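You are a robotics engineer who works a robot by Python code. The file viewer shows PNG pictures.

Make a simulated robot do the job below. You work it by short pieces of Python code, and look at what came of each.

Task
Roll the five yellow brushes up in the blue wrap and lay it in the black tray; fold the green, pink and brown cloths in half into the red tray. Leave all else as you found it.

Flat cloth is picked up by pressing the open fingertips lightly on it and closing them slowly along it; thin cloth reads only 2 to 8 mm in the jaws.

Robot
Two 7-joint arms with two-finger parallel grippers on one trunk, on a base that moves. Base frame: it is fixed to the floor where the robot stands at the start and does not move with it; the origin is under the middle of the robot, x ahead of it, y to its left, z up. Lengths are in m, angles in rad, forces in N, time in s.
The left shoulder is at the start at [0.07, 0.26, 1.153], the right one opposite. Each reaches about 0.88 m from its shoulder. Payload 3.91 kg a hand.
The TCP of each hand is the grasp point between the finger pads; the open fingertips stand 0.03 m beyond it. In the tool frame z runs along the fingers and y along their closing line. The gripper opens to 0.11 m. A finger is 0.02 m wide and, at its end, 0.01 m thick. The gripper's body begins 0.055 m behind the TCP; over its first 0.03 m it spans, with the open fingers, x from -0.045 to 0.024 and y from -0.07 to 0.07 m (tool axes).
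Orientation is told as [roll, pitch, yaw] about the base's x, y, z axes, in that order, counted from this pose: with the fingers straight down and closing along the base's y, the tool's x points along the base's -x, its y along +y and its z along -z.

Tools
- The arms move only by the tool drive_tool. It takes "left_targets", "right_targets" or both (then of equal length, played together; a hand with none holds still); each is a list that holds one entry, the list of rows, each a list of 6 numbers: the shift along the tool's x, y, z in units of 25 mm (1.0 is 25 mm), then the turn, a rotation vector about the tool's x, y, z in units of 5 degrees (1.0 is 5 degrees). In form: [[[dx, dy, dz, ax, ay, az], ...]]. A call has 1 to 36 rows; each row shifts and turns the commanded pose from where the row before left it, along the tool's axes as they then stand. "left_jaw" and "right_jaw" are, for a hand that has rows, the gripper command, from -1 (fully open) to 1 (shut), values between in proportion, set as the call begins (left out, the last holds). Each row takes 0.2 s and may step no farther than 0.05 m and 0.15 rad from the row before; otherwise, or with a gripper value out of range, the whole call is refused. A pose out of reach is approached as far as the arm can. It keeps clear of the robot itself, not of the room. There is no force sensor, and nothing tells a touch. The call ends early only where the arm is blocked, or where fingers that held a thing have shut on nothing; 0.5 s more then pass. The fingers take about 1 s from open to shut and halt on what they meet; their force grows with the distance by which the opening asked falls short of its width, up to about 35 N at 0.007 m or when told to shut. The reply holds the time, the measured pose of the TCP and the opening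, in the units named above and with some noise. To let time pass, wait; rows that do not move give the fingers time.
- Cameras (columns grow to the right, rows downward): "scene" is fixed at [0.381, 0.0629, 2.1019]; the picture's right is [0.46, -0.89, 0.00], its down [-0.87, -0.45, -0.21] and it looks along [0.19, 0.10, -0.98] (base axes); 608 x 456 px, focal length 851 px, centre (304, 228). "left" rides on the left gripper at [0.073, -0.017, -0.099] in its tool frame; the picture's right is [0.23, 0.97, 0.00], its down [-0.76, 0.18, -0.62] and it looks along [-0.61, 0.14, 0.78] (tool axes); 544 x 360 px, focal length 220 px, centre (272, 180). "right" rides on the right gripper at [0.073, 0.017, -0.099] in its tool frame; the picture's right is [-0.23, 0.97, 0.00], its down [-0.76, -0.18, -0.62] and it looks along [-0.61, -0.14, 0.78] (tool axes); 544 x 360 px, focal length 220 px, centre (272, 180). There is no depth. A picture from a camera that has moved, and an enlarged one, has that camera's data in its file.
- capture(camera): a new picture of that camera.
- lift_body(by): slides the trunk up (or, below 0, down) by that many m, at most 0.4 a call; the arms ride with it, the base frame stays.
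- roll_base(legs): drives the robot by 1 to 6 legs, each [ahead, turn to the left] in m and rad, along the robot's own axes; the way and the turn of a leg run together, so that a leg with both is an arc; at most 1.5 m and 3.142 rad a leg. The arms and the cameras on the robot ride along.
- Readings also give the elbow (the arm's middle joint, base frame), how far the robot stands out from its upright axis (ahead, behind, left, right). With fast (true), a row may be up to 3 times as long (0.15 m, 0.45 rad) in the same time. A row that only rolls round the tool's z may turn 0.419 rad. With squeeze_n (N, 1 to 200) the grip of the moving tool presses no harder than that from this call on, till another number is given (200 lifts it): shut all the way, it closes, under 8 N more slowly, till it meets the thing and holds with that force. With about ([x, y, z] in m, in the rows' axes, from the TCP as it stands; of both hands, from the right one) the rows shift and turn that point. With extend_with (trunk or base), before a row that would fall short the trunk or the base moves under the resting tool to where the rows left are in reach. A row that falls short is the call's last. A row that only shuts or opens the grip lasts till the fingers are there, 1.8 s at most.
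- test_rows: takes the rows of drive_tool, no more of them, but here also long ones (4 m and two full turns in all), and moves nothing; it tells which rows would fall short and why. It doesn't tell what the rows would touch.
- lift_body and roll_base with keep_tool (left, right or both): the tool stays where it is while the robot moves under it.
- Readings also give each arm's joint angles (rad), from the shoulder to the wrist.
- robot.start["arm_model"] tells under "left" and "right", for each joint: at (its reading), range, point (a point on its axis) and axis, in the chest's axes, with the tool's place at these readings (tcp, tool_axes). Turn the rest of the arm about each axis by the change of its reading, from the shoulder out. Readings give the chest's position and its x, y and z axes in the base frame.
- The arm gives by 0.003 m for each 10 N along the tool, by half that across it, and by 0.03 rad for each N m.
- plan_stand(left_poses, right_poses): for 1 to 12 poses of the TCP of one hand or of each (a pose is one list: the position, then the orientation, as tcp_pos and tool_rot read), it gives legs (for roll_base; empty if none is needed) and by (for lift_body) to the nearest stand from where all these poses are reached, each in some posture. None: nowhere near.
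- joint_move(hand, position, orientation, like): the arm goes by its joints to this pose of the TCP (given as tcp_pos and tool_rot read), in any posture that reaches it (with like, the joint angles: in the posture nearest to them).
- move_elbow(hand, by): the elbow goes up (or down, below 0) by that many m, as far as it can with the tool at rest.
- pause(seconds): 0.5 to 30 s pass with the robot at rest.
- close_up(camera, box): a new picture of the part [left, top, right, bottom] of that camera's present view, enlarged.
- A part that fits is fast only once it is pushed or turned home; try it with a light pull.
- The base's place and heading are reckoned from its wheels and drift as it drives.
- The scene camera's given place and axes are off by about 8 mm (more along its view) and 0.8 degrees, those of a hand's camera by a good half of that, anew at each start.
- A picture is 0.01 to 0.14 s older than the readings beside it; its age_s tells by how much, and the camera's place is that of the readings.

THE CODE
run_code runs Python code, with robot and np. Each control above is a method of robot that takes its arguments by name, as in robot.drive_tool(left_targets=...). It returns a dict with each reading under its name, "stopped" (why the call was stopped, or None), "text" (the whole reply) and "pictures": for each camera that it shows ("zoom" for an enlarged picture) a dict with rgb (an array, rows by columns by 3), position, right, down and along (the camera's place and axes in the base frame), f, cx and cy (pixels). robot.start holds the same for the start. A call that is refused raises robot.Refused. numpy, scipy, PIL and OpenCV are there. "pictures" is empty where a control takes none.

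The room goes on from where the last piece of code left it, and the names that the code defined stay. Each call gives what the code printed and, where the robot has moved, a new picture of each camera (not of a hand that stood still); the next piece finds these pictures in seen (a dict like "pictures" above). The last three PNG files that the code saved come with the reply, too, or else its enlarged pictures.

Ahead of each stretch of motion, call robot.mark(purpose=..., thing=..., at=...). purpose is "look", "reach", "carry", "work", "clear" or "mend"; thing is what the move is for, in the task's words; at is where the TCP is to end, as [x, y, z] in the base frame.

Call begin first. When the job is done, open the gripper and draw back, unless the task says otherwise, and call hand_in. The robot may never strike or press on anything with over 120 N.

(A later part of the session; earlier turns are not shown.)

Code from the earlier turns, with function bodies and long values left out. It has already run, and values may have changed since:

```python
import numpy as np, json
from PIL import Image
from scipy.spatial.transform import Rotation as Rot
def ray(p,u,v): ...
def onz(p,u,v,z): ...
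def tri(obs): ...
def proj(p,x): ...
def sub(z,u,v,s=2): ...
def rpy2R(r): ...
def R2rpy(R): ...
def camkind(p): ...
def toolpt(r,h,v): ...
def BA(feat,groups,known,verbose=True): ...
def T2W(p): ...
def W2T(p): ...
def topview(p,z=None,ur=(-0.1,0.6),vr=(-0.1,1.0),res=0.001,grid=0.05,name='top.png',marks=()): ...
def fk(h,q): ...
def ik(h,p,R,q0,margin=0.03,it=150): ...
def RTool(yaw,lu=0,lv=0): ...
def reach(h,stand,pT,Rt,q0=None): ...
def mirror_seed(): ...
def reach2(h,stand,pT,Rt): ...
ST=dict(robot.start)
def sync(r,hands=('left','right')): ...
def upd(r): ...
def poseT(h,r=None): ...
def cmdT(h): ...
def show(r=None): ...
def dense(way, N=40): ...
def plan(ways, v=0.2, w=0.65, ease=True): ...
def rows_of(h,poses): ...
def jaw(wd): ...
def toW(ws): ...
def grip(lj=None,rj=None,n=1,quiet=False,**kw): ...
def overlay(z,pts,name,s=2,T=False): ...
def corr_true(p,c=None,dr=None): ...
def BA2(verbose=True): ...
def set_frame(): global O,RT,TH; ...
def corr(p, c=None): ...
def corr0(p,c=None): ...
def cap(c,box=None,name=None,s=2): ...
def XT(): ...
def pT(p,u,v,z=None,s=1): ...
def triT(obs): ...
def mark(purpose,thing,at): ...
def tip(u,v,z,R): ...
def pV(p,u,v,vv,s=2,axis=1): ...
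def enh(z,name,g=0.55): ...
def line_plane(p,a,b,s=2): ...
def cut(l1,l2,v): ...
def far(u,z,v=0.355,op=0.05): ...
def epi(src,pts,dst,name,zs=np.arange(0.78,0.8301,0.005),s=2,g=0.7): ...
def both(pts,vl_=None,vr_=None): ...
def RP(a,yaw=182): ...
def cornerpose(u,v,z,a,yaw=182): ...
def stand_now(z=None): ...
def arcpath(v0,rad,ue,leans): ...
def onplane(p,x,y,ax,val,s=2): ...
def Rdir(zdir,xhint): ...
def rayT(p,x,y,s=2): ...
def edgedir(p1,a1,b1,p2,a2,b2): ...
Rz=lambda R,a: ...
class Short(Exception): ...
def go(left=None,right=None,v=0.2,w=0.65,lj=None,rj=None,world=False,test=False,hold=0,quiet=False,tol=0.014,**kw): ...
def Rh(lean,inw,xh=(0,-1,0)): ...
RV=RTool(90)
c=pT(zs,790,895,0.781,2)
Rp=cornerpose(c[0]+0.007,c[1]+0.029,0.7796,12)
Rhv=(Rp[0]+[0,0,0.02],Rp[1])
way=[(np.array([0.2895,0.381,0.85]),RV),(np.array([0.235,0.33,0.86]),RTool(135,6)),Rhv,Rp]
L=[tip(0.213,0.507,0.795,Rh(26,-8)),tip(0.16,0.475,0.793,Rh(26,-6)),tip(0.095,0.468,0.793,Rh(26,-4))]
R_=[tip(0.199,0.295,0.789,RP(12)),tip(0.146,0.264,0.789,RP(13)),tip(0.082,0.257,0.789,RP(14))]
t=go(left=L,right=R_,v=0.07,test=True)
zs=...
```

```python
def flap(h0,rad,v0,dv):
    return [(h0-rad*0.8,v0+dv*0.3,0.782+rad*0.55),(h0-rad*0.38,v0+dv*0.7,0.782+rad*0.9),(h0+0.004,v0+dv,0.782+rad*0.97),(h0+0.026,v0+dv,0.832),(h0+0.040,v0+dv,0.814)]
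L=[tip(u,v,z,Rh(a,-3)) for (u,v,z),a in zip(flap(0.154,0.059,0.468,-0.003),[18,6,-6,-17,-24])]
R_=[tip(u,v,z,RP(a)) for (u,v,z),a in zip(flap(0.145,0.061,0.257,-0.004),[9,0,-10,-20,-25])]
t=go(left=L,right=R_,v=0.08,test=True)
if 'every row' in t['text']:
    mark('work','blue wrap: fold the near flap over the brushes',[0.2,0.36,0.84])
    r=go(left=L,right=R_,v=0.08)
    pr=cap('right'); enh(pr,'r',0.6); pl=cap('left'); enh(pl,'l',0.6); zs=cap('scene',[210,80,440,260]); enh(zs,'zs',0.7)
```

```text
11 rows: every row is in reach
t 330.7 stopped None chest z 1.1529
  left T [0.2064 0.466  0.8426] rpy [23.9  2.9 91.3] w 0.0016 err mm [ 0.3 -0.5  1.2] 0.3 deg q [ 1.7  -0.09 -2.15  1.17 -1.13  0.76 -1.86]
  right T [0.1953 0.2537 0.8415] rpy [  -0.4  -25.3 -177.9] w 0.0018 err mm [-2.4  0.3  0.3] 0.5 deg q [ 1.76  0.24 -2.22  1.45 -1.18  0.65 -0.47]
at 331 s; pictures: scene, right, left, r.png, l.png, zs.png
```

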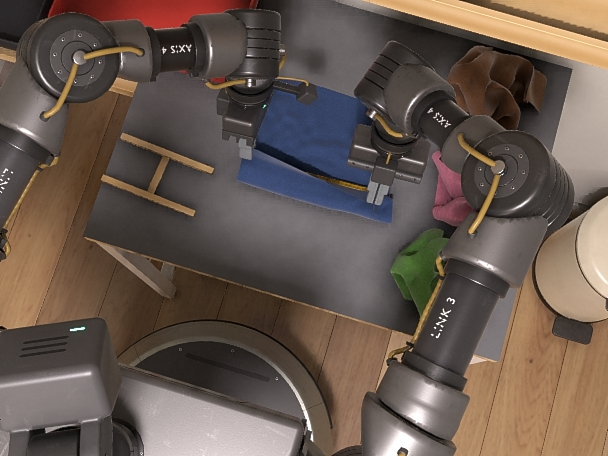

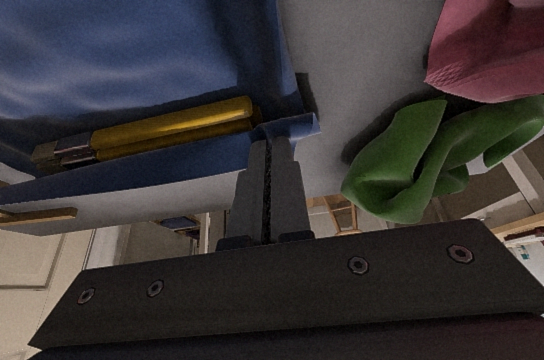

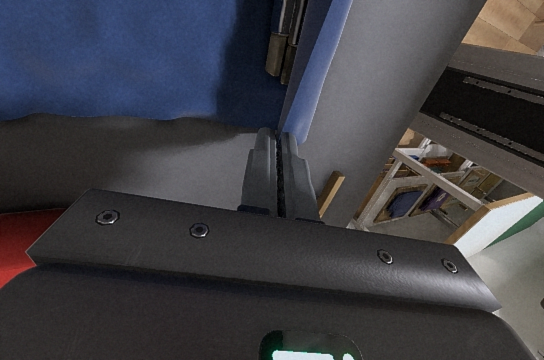

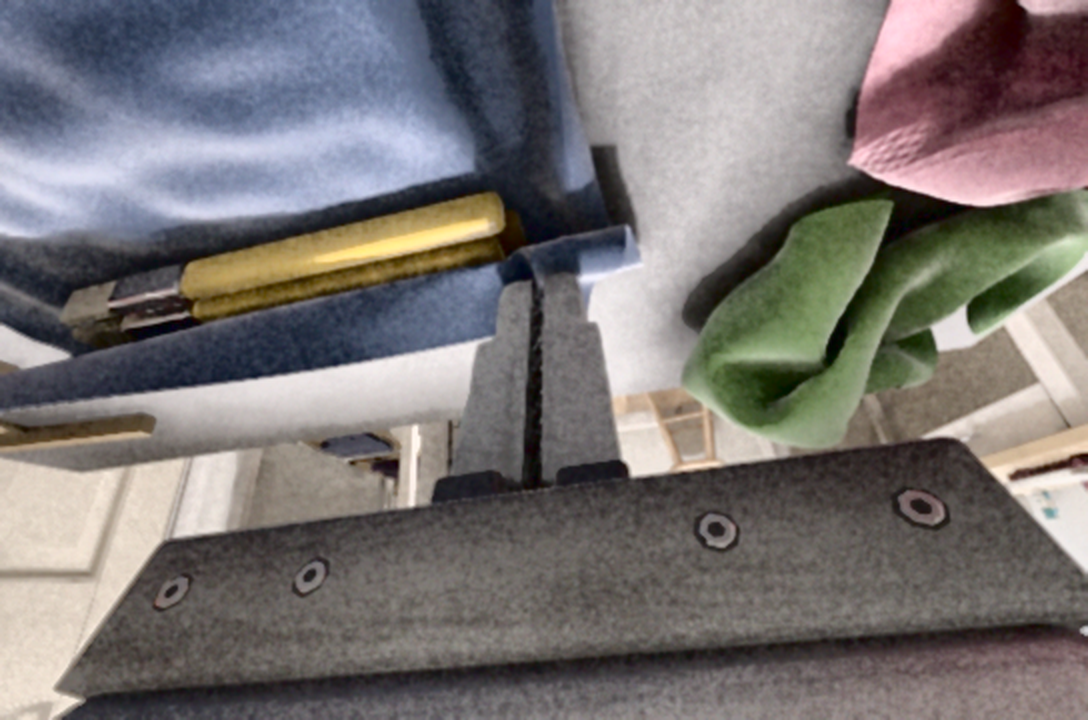

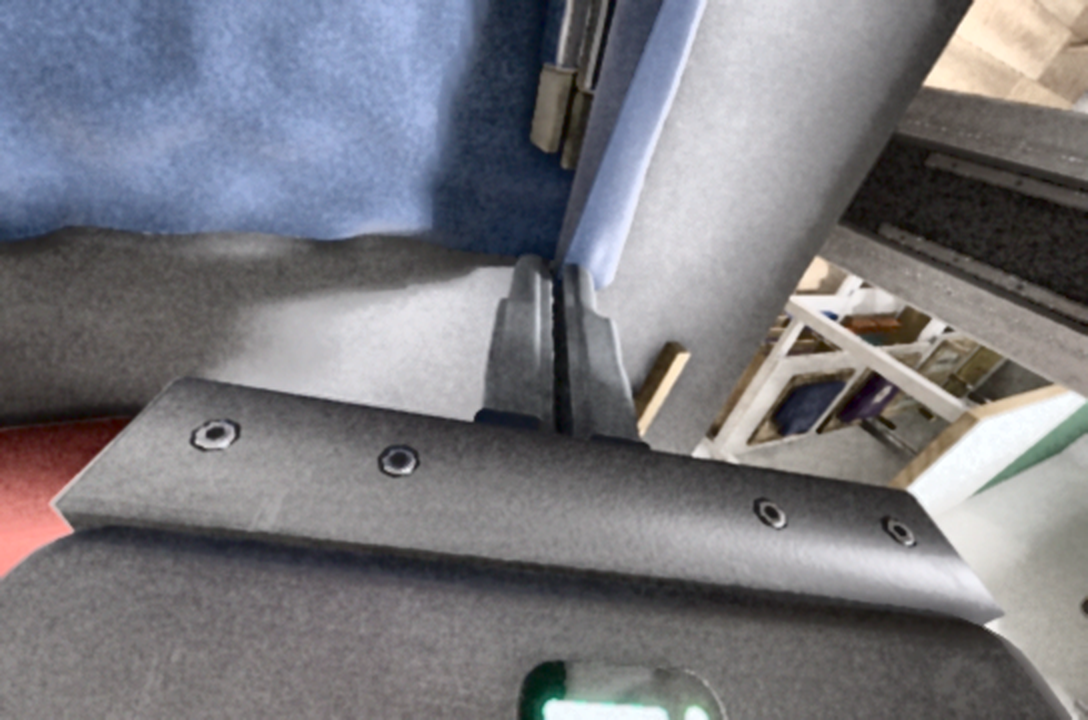

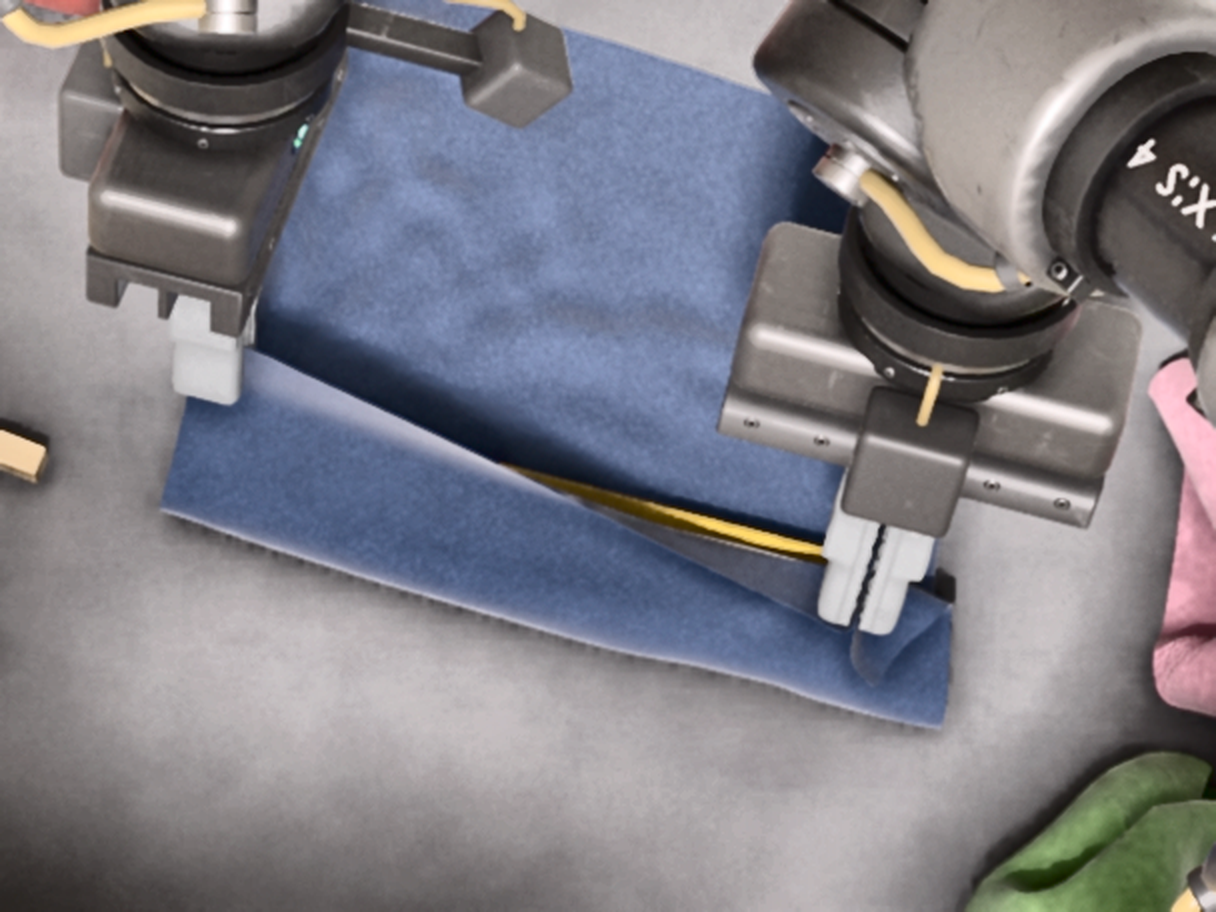

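```python
Lp=cornerpose(0.314,0.448,0.7797,10); Rp=cornerpose(0.311,0.259,0.7796,10)
L=[tip(0.22,0.466,0.826,Rh(-20,-3)),(np.array([0.26,0.46,0.865]),RTool(130,-6)),(Lp[0]+[-0.01,0,0.035],Lp[1])]
R_=[tip(0.212,0.253,0.824,RP(-21)),(np.array([0.255,0.255,0.86]),RP(-6)),(Rp[0]+[-0.01,0,0.035],Rp[1])]
t=go(left=L+[Lp],right=R_+[Rp],v=0.1,test=True)
if 'every row' in t['text']:
    mark('reach','blue wrap: far corners',[0.317,0.355,0.811])
    grip(lj=0.02,rj=0.026,squeeze_n=200,quiet=True)
    r=go(left=L,right=R_,v=[0.08,0.12,0.12],lj=0.032,rj=0.032)
    pr=cap('right'); pl=cap('left'); zs=cap('scene',[210,50,440,260]); enh(zs,'zs',0.7)
    a=topview(pl,z=0.783,ur=(0.12,0.37),vr=(0.2,0.52),res=0.0004,grid=0.02,name=None)
    b=topview(pr,z=0.783,ur=(0.12,0.37),vr=(0.2,0.52),res=0.0004,grid=0.02,name=None)
    Image.fromarray((255*(np.hstack([a,b])/255.)**0.6).astype(np.uint8)).save('toplr.png')
```

```text
18 rows: every row is in reach
t 335.2 stopped None chest z 1.1537
  left T [0.3105 0.4483 0.8472] rpy [  -0.1   10.1 -177.7] w 0.0316 err mm [1.8 0.1 1.2] 0.4 deg q [ 1.62 -0.09 -1.87  1.1  -1.26  0.01 -0.32]
  right T [0.3038 0.2581 0.8446] rpy [  -0.2    9.5 -178.1] w 0.0318 err mm [-1.8 -1.  -1.3] 0.5 deg q [ 1.8   0.31 -2.2   1.54 -0.95  0.08 -0.36]
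at 335 s; pictures: scene, right, left, zs.png, toplr.png
```

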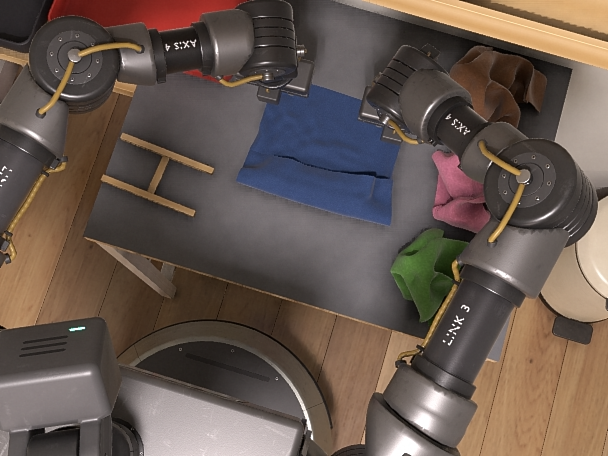

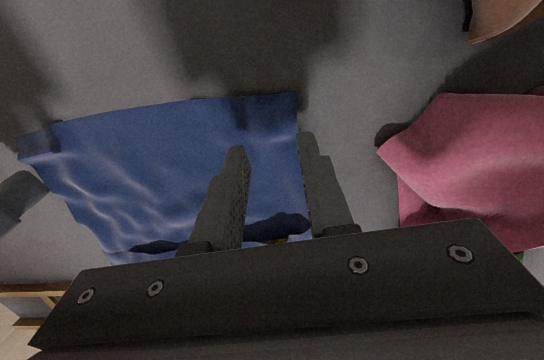

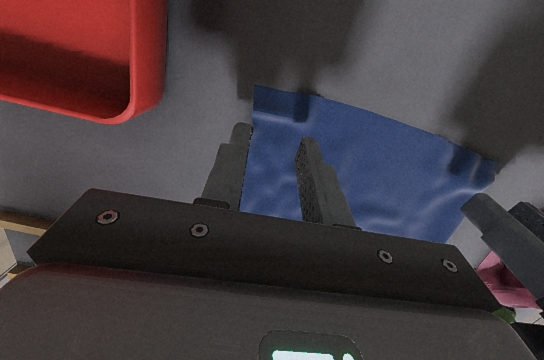

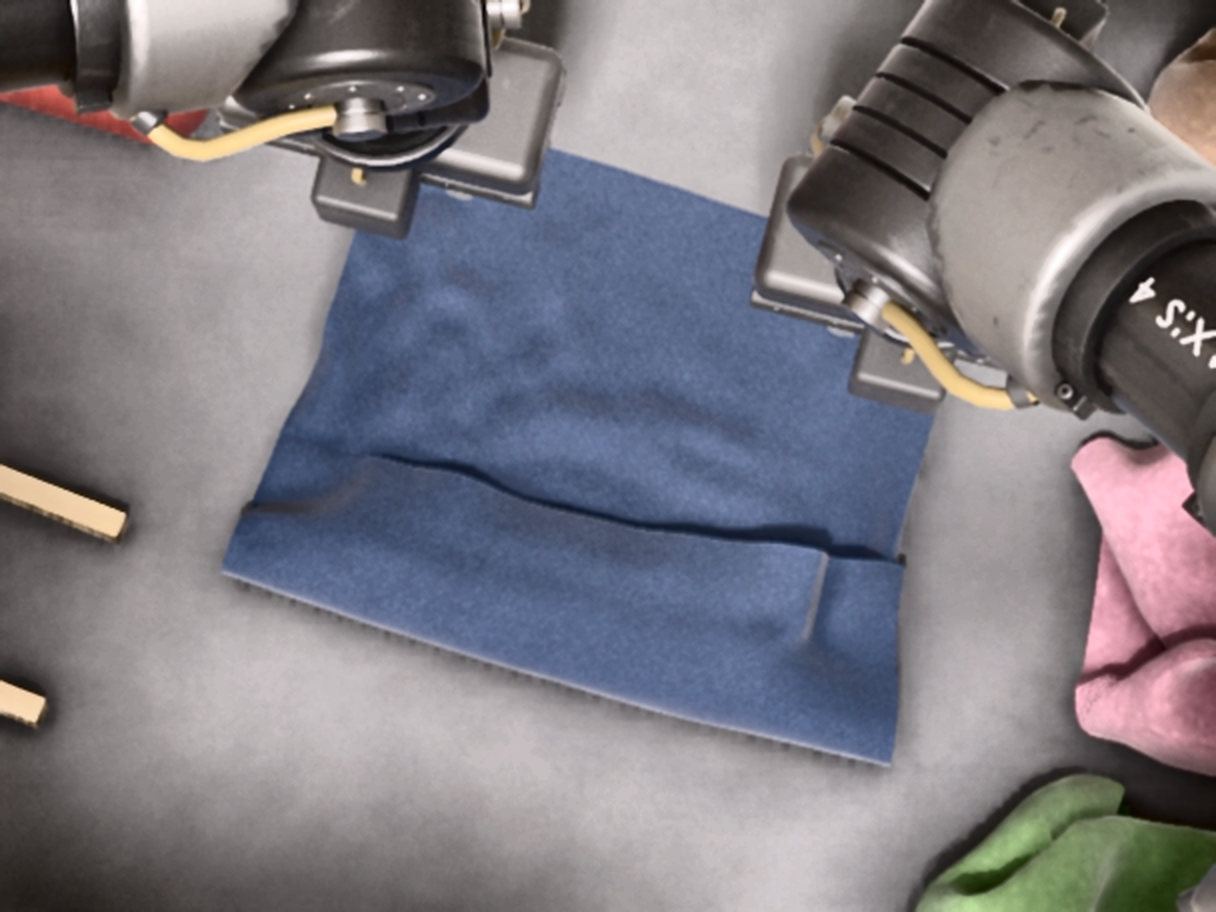

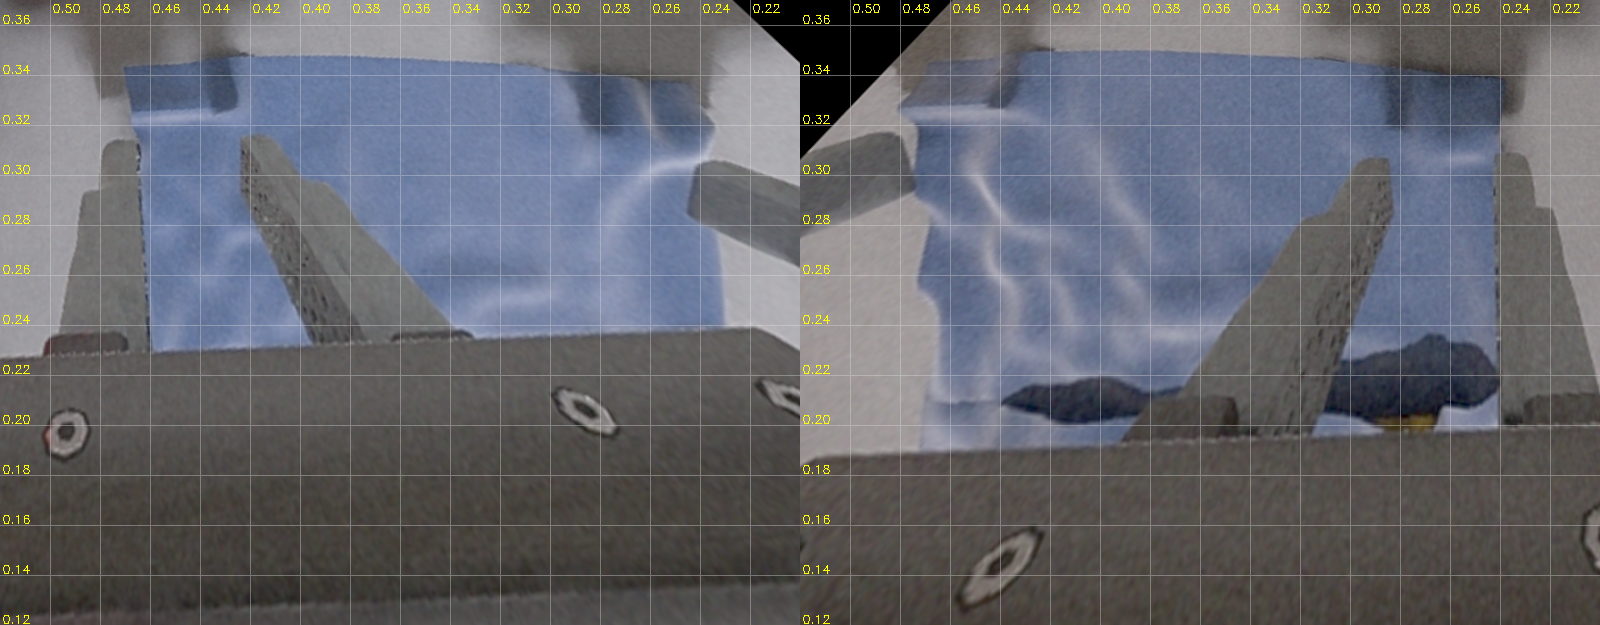

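```python
Lp=cornerpose(0.3285,0.447,0.7790,5); Rp=cornerpose(0.328,0.262,0.7800,5)
t=go(left=[(Lp[0]+[0,0,0.015],Lp[1]),Lp],right=[(Rp[0]+[0,0,0.015],Rp[1]),Rp],v=0.05,test=True)
if 'every row' in t['text']:
    r=go(left=[(Lp[0]+[0,0,0.015],Lp[1]),Lp],right=[(Rp[0]+[0,0,0.015],Rp[1]),Rp],v=[0.08,0.04],lj=0.031,rj=0.031)
    r=grip(lj=0,rj=0,n=10,squeeze_n=7.5)
    pr=cap('right'); enh(pr,'r',0.6); pl=cap('left'); enh(pl,'l',0.6); zs=cap('scene',[210,50,440,260]); enh(zs,'zs',0.7)
```

```text
7 rows: every row is in reach
t 337.0 stopped None chest z 1.1533
  left T [0.3367 0.4479 0.8114] rpy [   0.2    5.3 -177.8] w 0.0288 err mm [0.8 0.6 1.6] 0.4 deg q [ 1.54 -0.22 -1.99  0.7  -1.22  0.22 -0.56]
  right T [0.3324 0.2615 0.8119] rpy [   0.     4.6 -178.1] w 0.029 err mm [-2.9 -0.7  1.1] 0.4 deg q [ 1.69  0.22 -2.19  1.24 -0.99  0.22 -0.52]
t 341.0 stopped None chest z 1.1533
  left T [0.336  0.4477 0.8116] rpy [   0.2    5.5 -177.8] w 0.0 err mm [0.2 0.4 1.8] 0.6 deg q [ 1.54 -0.22 -1.99  0.7  -1.22  0.21 -0.55]
  right T [0.333  0.2639 0.8133] rpy [  -0.3    4.7 -178.1] w 0.0024 err mm [-2.4  1.6  2.5] 0.4 deg q [ 1.69  0.22 -2.19  1.24 -0.99  0.22 -0.52]
at 341 s; pictures: scene, right, left, r.png, l.png, zs.png
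```

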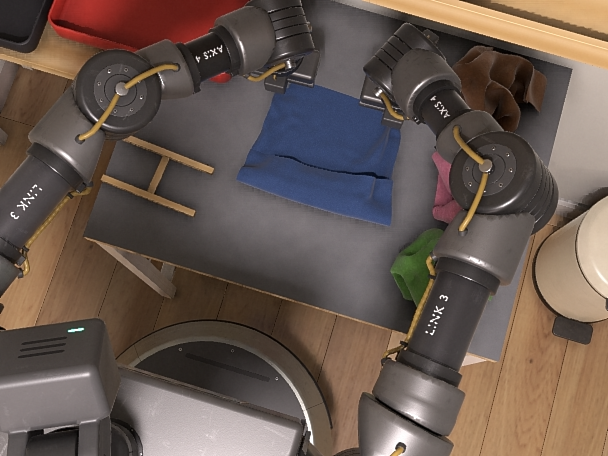

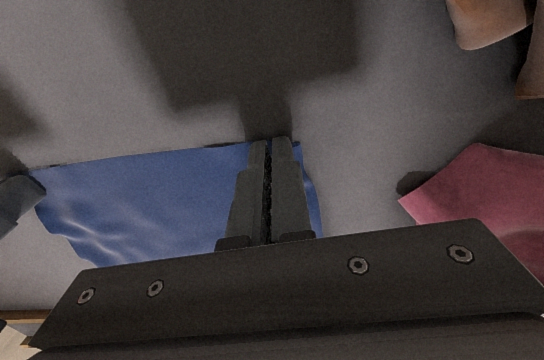

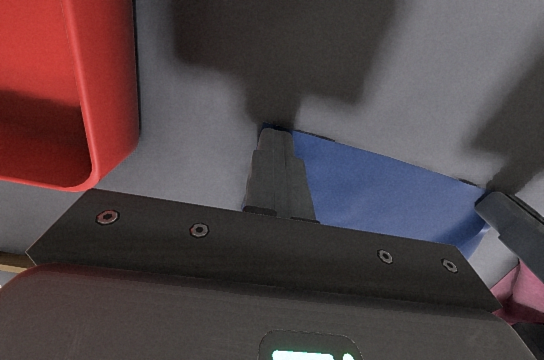

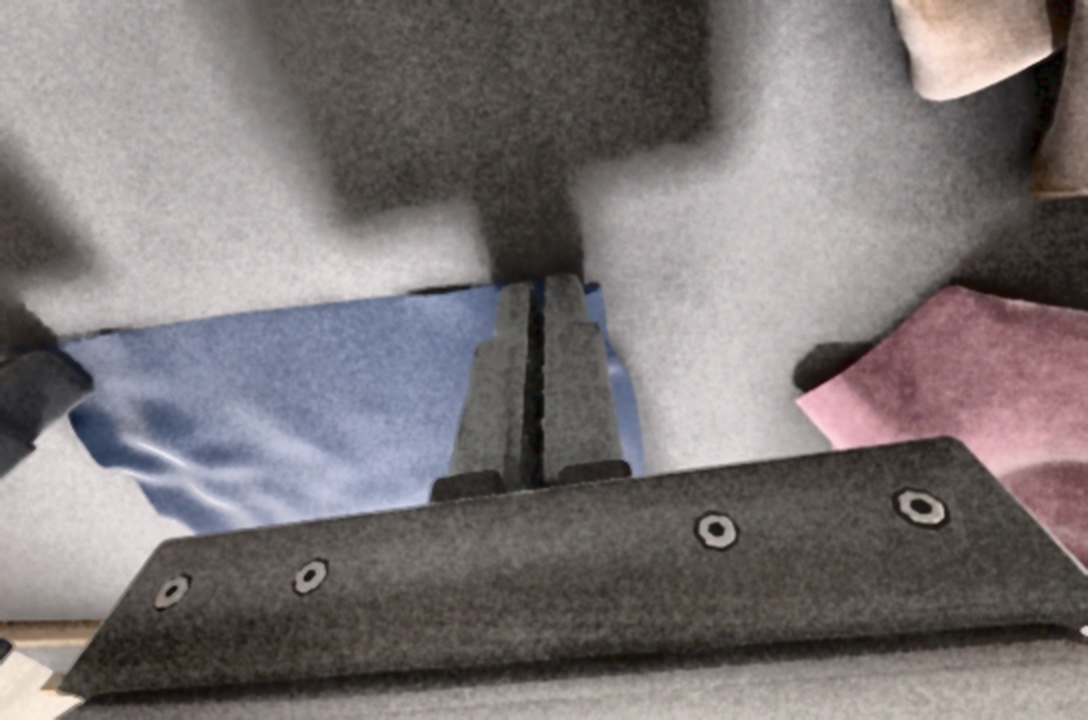

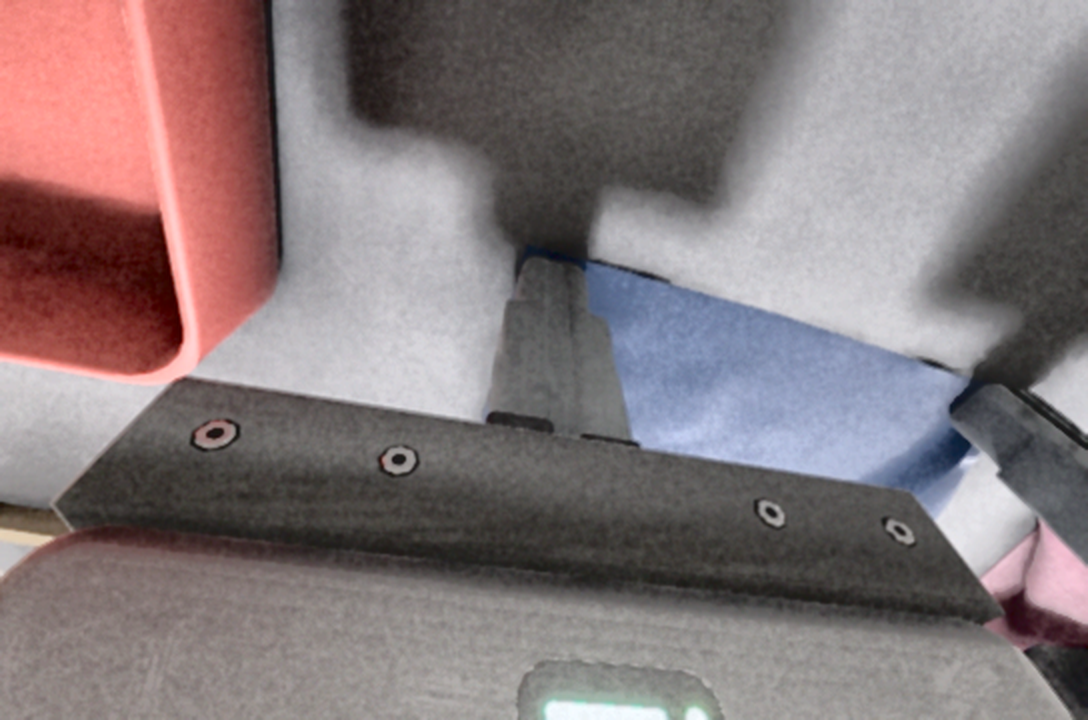

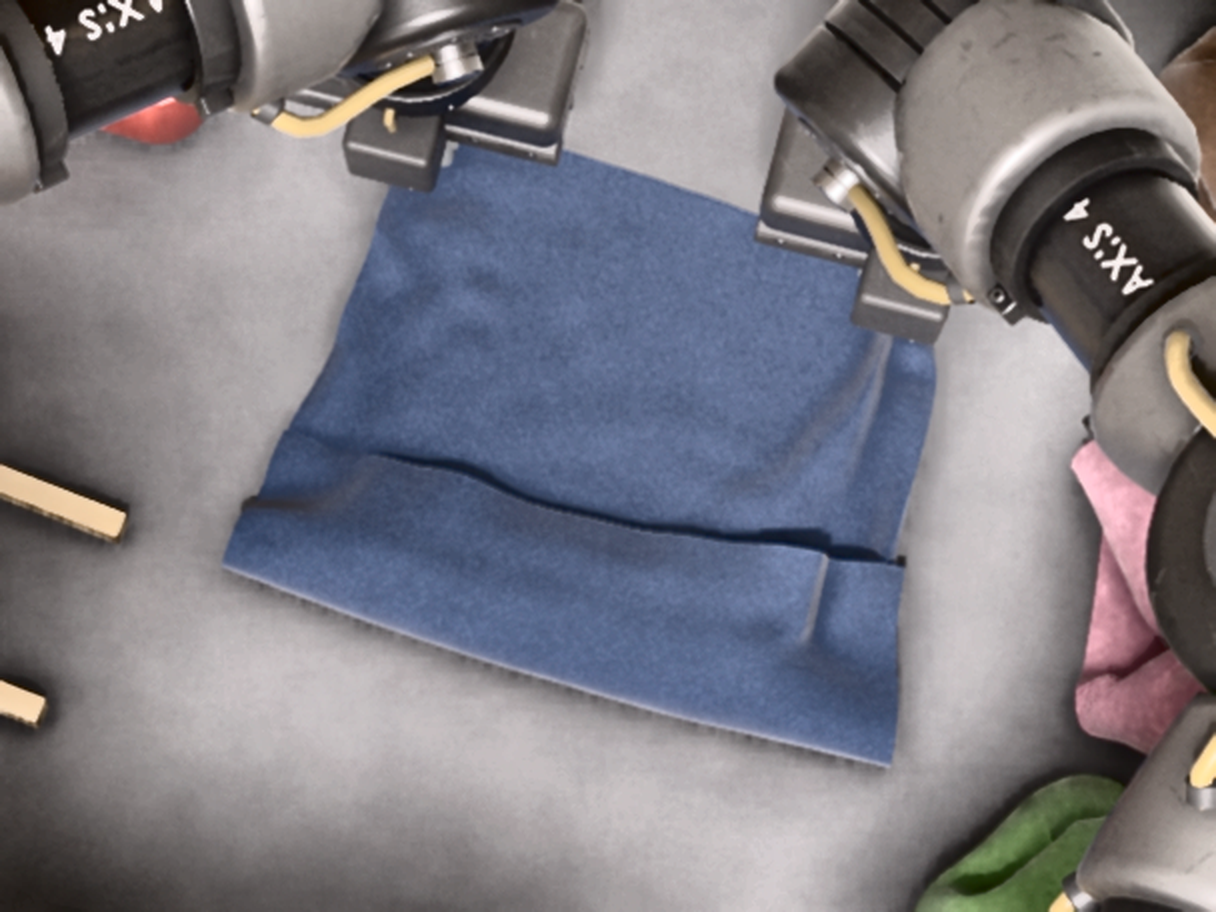

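```python
mark('mend','blue wrap: far left corner, pinch again',[0.33,0.437,0.811])
Rr2=Rot.from_rotvec(np.radians([16,0,0])).as_matrix()@RP(5)
Lp=cornerpose(0.323,0.437,0.7790,10)
L=[(cmdT('left')[0]+[0,0,0.012],cmdT('left')[1]),(Lp[0]+[-0.002,0,0.022],Lp[1])]
R_=[tip(0.337,0.266,0.787,Rot.from_rotvec(np.radians([6,0,0])).as_matrix()@RP(5)),tip(0.336,0.277,0.79,Rr2)]
t=go(left=L+[Lp],right=R_+[R_[-1]],v=0.05,test=True)
if 'every row' in t['text']:
    r=go(left=L,right=R_,v=0.04,lj=0.031,squeeze_n=13)
    pl=cap('left'); enh(pl,'l',0.6)
    a=topview(pl,z=0.782,ur=(0.24,0.38),vr=(0.26,0.5),res=0.00025,grid=0.01,name=None); Image.fromarray((255*(a/255.)**0.6).astype(np.uint8)).save('topl.png')
```

```text
7 rows: every row is in reach
t 342.6 stopped None chest z 1.1533
  left T [0.3271 0.4373 0.8338] rpy [   0.2   10.2 -177.8] w 0.031 err mm [1.4 0.1 1.5] 0.3 deg q [ 1.59 -0.15 -1.91  0.94 -1.23  0.05 -0.41]
  right T [0.3316 0.2686 0.8178] rpy [ -16.     5.  -179.3] w 0.0018 err mm [-1.8 -0.  -0.9] 0.4 deg q [ 1.65  0.39 -2.08  1.31 -0.83  0.28 -0.57]
at 343 s; pictures: scene, right, left, l.png, topl.png
```

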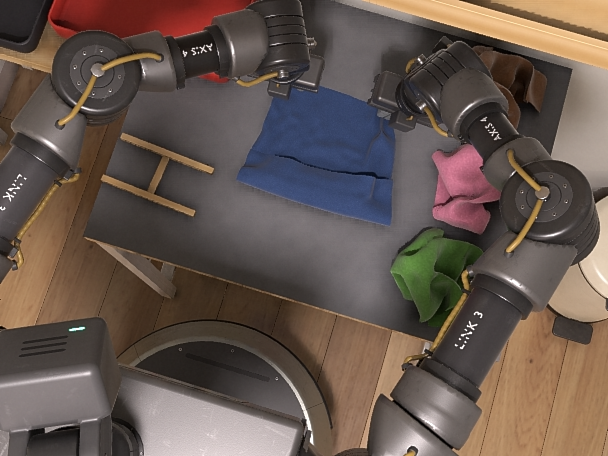

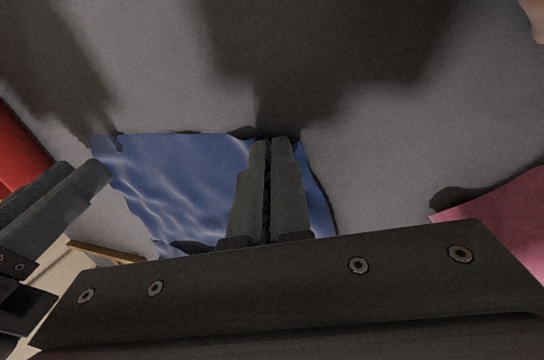

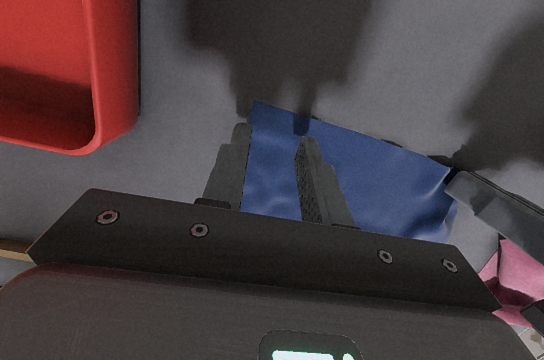

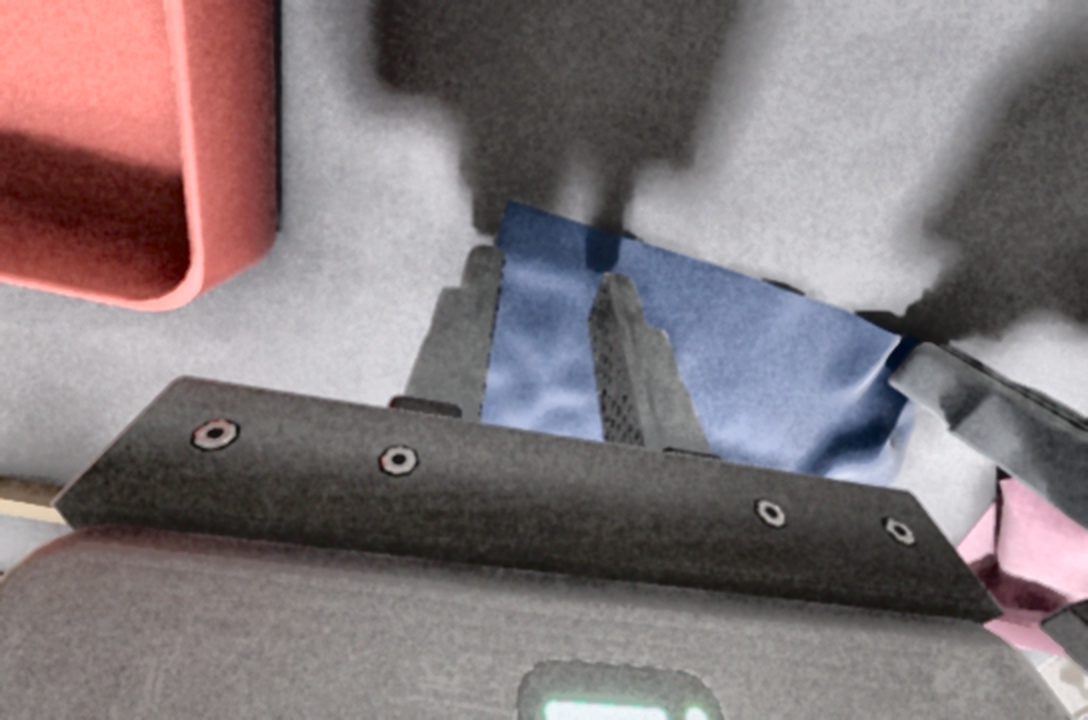

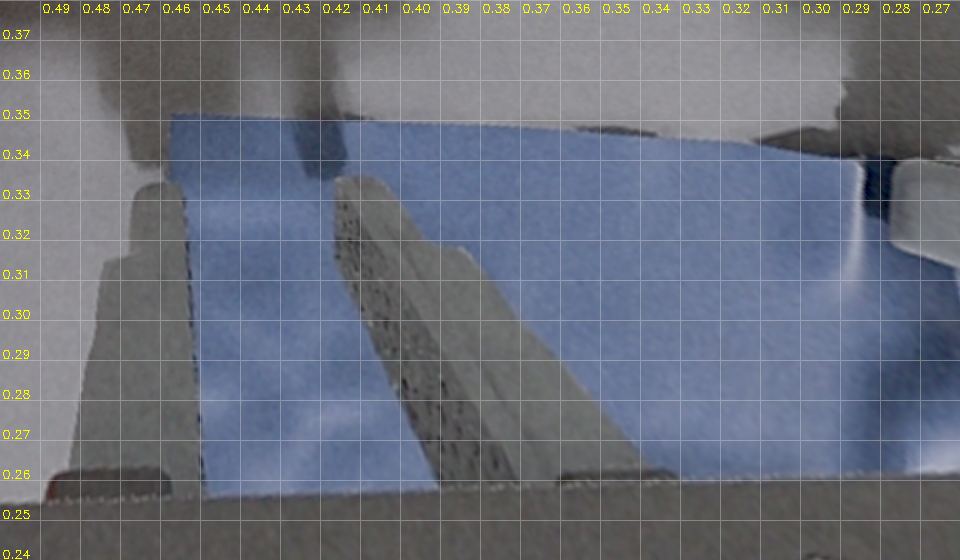

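```python
Lp=cornerpose(0.329,0.430,0.7786,8)
way=[(Lp[0]+[0,0,0.012],Lp[1]),Lp]
t=go(left=way,v=0.05,test=True)
if 'every row' in t['text']:
    r=go(left=way,v=[0.06,0.04],lj=0.034)
    r=grip(lj=0,n=10,squeeze_n=7.5)
    pl=cap('left'); enh(pl,'l',0.6); zs=cap('scene',[210,50,440,260]); enh(zs,'zs',0.7)
```

```text
4 rows: every row is in reach
t 343.9 stopped None chest z 1.1533
  left T [0.3358 0.4302 0.8117] rpy [   0.     8.4 -177.8] w 0.034 err mm [1.1 0.  2. ] 0.5 deg q [ 1.54 -0.24 -1.97  0.74 -1.21  0.14 -0.51]
  right T [0.3313 0.268  0.8178] rpy [ -16.     5.  -179.4] w 0.0018 err mm [-2.1 -0.7 -0.9] 0.4 deg q [ 1.65  0.39 -2.08  1.31 -0.83  0.28 -0.57]
t 348.0 stopped None chest z 1.1533
  left T [0.336  0.4299 0.8117] rpy [   0.     8.3 -177.8] w 0.0086 err mm [ 1.3 -0.3  2. ] 0.4 deg q [ 1.54 -0.24 -1.97  0.72 -1.21  0.14 -0.51]
  right T [0.3313 0.2683 0.8178] rpy [ -16.     5.  -179.4] w 0.0018 err mm [-2.1 -0.4 -0.9] 0.4 deg q [ 1.65  0.39 -2.08  1.31 -0.83  0.28 -0.57]
at 348 s; pictures: scene, left, l.png, zs.png
```

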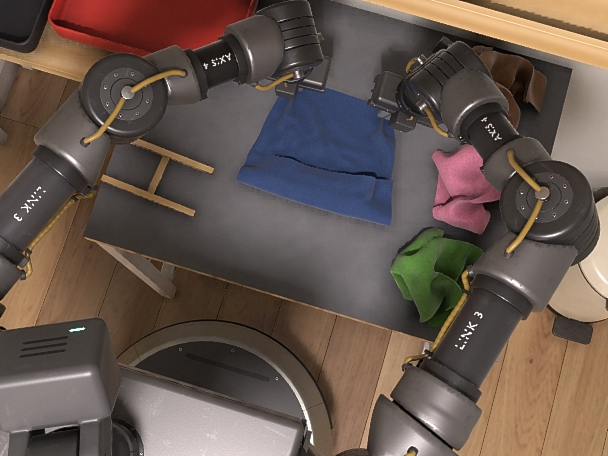

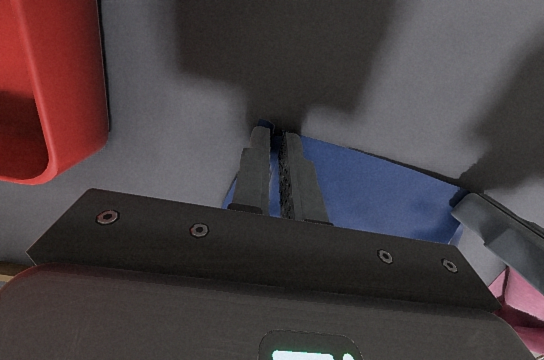

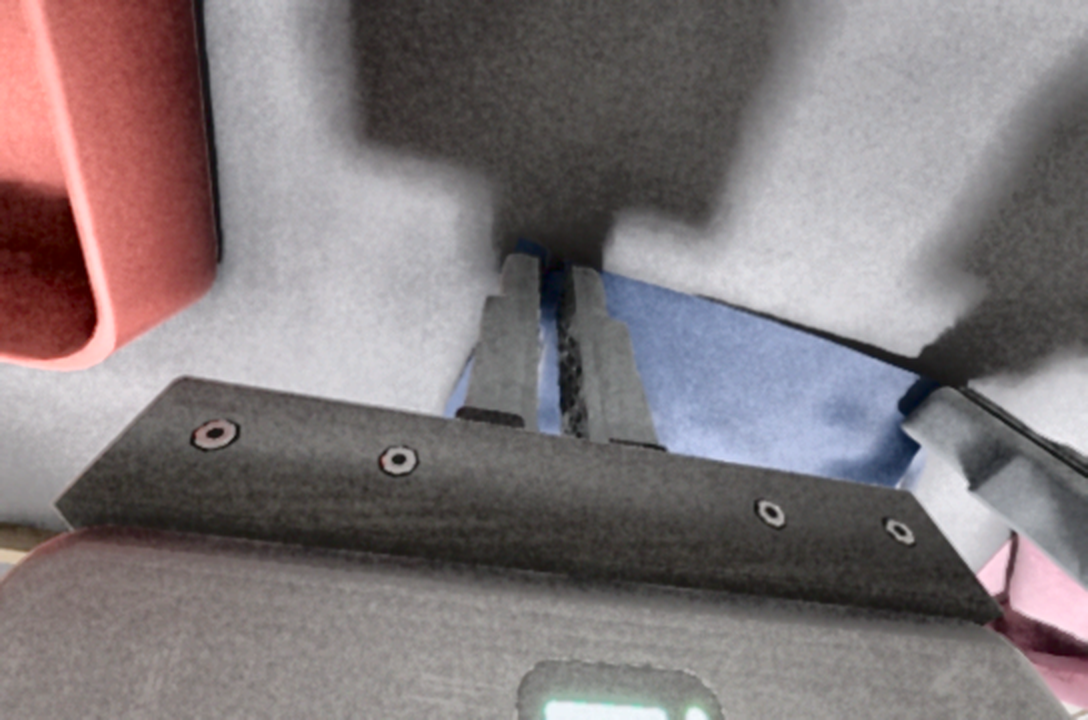

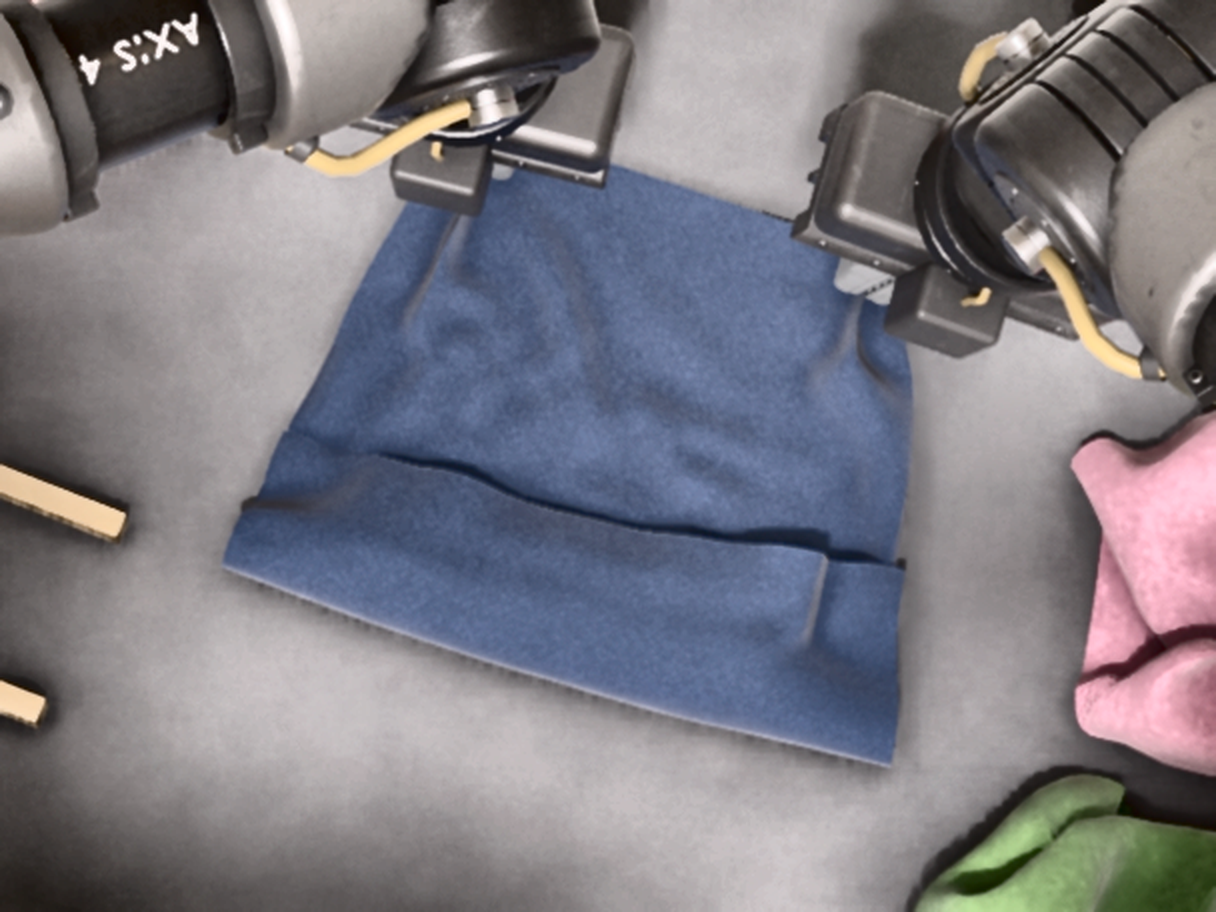

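```python
r=grip(lj=0,n=5,squeeze_n=13)
def RPv(a,b): return Rot.from_rotvec(np.radians([b,0,0])).as_matrix()@RP(a)
def tailarc(hu,rad,ue):
    hz=0.782
    return [(hu+rad*0.86,hz+rad*0.47),(hu+rad*0.45,hz+rad*0.86),(hu-rad*0.1,hz+rad*0.96),(hu-rad*0.58,hz+rad*0.66),(ue,0.818)]
La=[tip(u,0.427,z,RPv(a,b)) for (u,z),a,b in zip(tailarc(0.199,0.139,0.084),[9,11,15,20,24],[-2,-5,-7,-7,-7])]
Ra=[tip(u,0.273,z,RPv(a,b)) for (u,z),a,b in zip(tailarc(0.192,0.142,0.074),[6,7,8,10,12],[16,14,12,12,12])]
t=go(left=La,right=Ra,v=0.1,test=True)
if 'every row' in t['text'] and 0.001<ST['left_gripper_width']<0.005:
    mark('work','blue wrap: bring the tail over the bundle',[0.072,0.35,0.846])
    r=go(left=La,right=Ra,v=0.11,lj=0,rj=0,squeeze_n=13)
    ps=cap('scene',[210,100,430,280]); pl=cap('left'); pr=cap('right')
    enh(ps,'s',0.8); enh(pl,'l',0.7); enh(pr,'r',0.7)
```

```text
t 349.3 stopped None chest z 1.1533
  left T [0.3358 0.4304 0.8117] rpy [   0.     8.3 -177.8] w 0.0074 err mm [1.1 0.2 2. ] 0.4 deg q [ 1.54 -0.24 -1.97  0.73 -1.21  0.14 -0.51]
  right T [0.3313 0.2683 0.8178] rpy [ -16.     5.  -179.4] w 0.0018 err mm [-2.1 -0.4 -0.9] 0.4 deg q [ 1.65  0.39 -2.08  1.31 -0.83  0.28 -0.57]
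21 rows: every row is in reach
at 349 s; pictures: scene
```

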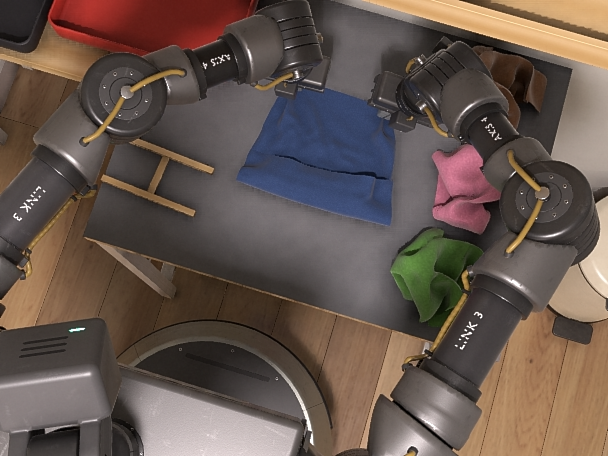

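```python
mark('work','blue wrap: bring the tail over the bundle',[0.072,0.35,0.846])
L0=tip(0.338,0.428,0.788,RPv(8,0)); R0=tip(0.335,0.276,0.792,RPv(5,16))
r=go(left=[L0,La[0]],right=[R0,Ra[0]],v=[0.012,0.09],lj=0,rj=0,squeeze_n=13)
pl=cap('left'); enh(pl,'l',0.7)
if 0.001<ST['left_gripper_width']<0.005:
    r=go(left=La[1:],right=Ra[1:],v=0.11)
    ps=cap('scene',[210,100,430,280]); pl=cap('left'); pr=cap('right')
    enh(ps,'s',0.8); enh(pl,'l',0.7); enh(pr,'r',0.7)
```

```text
t 351.4 stopped None chest z 1.1539
  left T [0.3151 0.4274 0.8776] rpy [   1.9    8.9 -177.4] w 0.0074 err mm [ 1.2 -0.4  0.7] 0.3 deg q [ 1.69 -0.13 -1.91  1.05 -1.24  0.14 -0.32]
  right T [0.3095 0.2636 0.8758] rpy [ -16.2    6.  -179.7] w 0.0018 err mm [-1.5 -1.1 -1.6] 0.3 deg q [ 1.76  0.48 -2.03  1.51 -0.9   0.24 -0.49]
at 352 s; pictures: scene, right, left, l.png
```

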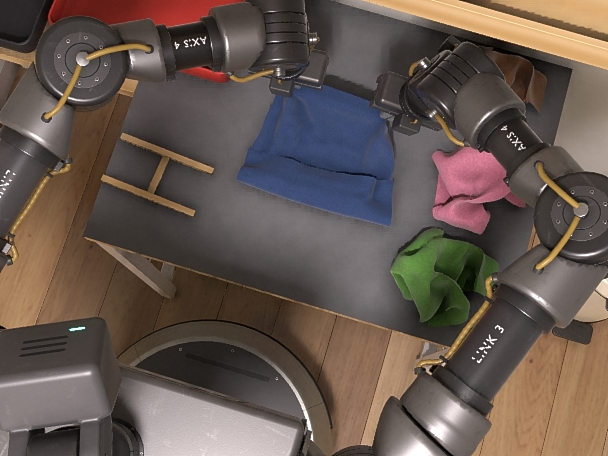

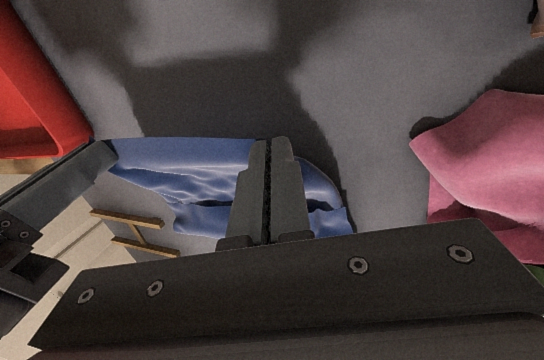

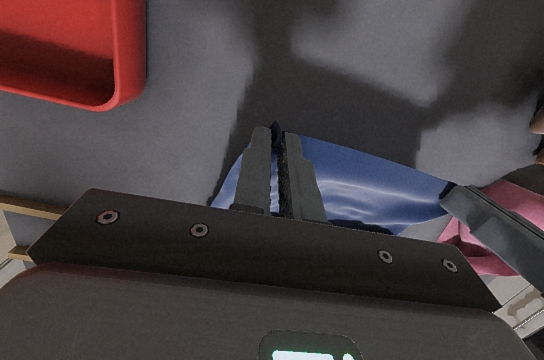

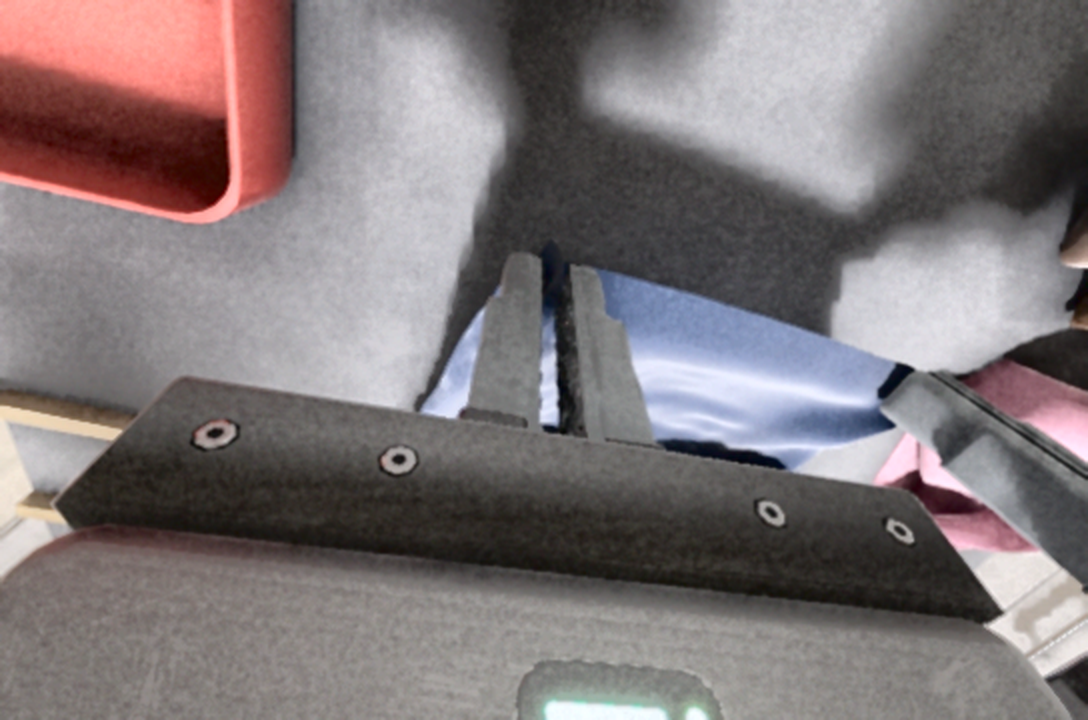

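```python
La=[tip(u,0.430,z,RPv(a,b)) for (u,z),a,b in zip(tailarc(0.199,0.139,0.084),[9,11,15,20,24],[-2,-5,-7,-7,-7])]
Ra=[tip(u,0.272,z,RPv(a,b)) for (u,z),a,b in zip(tailarc(0.192,0.142,0.074),[6,7,8,10,12],[16,14,12,12,12])]
r=go(left=La[1:],right=Ra[1:],v=0.11)
ps=cap('scene',[210,100,430,280]); pl=cap('left'); pr=cap('right')
enh(ps,'s',0.8); enh(pl,'l',0.7); enh(pr,'r',0.7)
```

```text
t 355.2 stopped None chest z 1.1541
  left T [0.0728 0.4323 0.8452] rpy [   7.7   23.8 -175. ] w 0.0074 err mm [ 1.  -0.6 -0.1] 0.2 deg q [ 1.82 -0.29 -2.08  2.21 -1.23 -0.48  0.96]
  right T [0.065  0.2661 0.8476] rpy [-12.6  11.9 179.5] w 0.0018 err mm [-2.7  0.4  0.9] 0.4 deg q [ 1.73  0.54 -2.08  2.51 -1.03 -0.52  0.24]
at 355 s; pictures: scene, right, left, s.png, l.png, r.png
```

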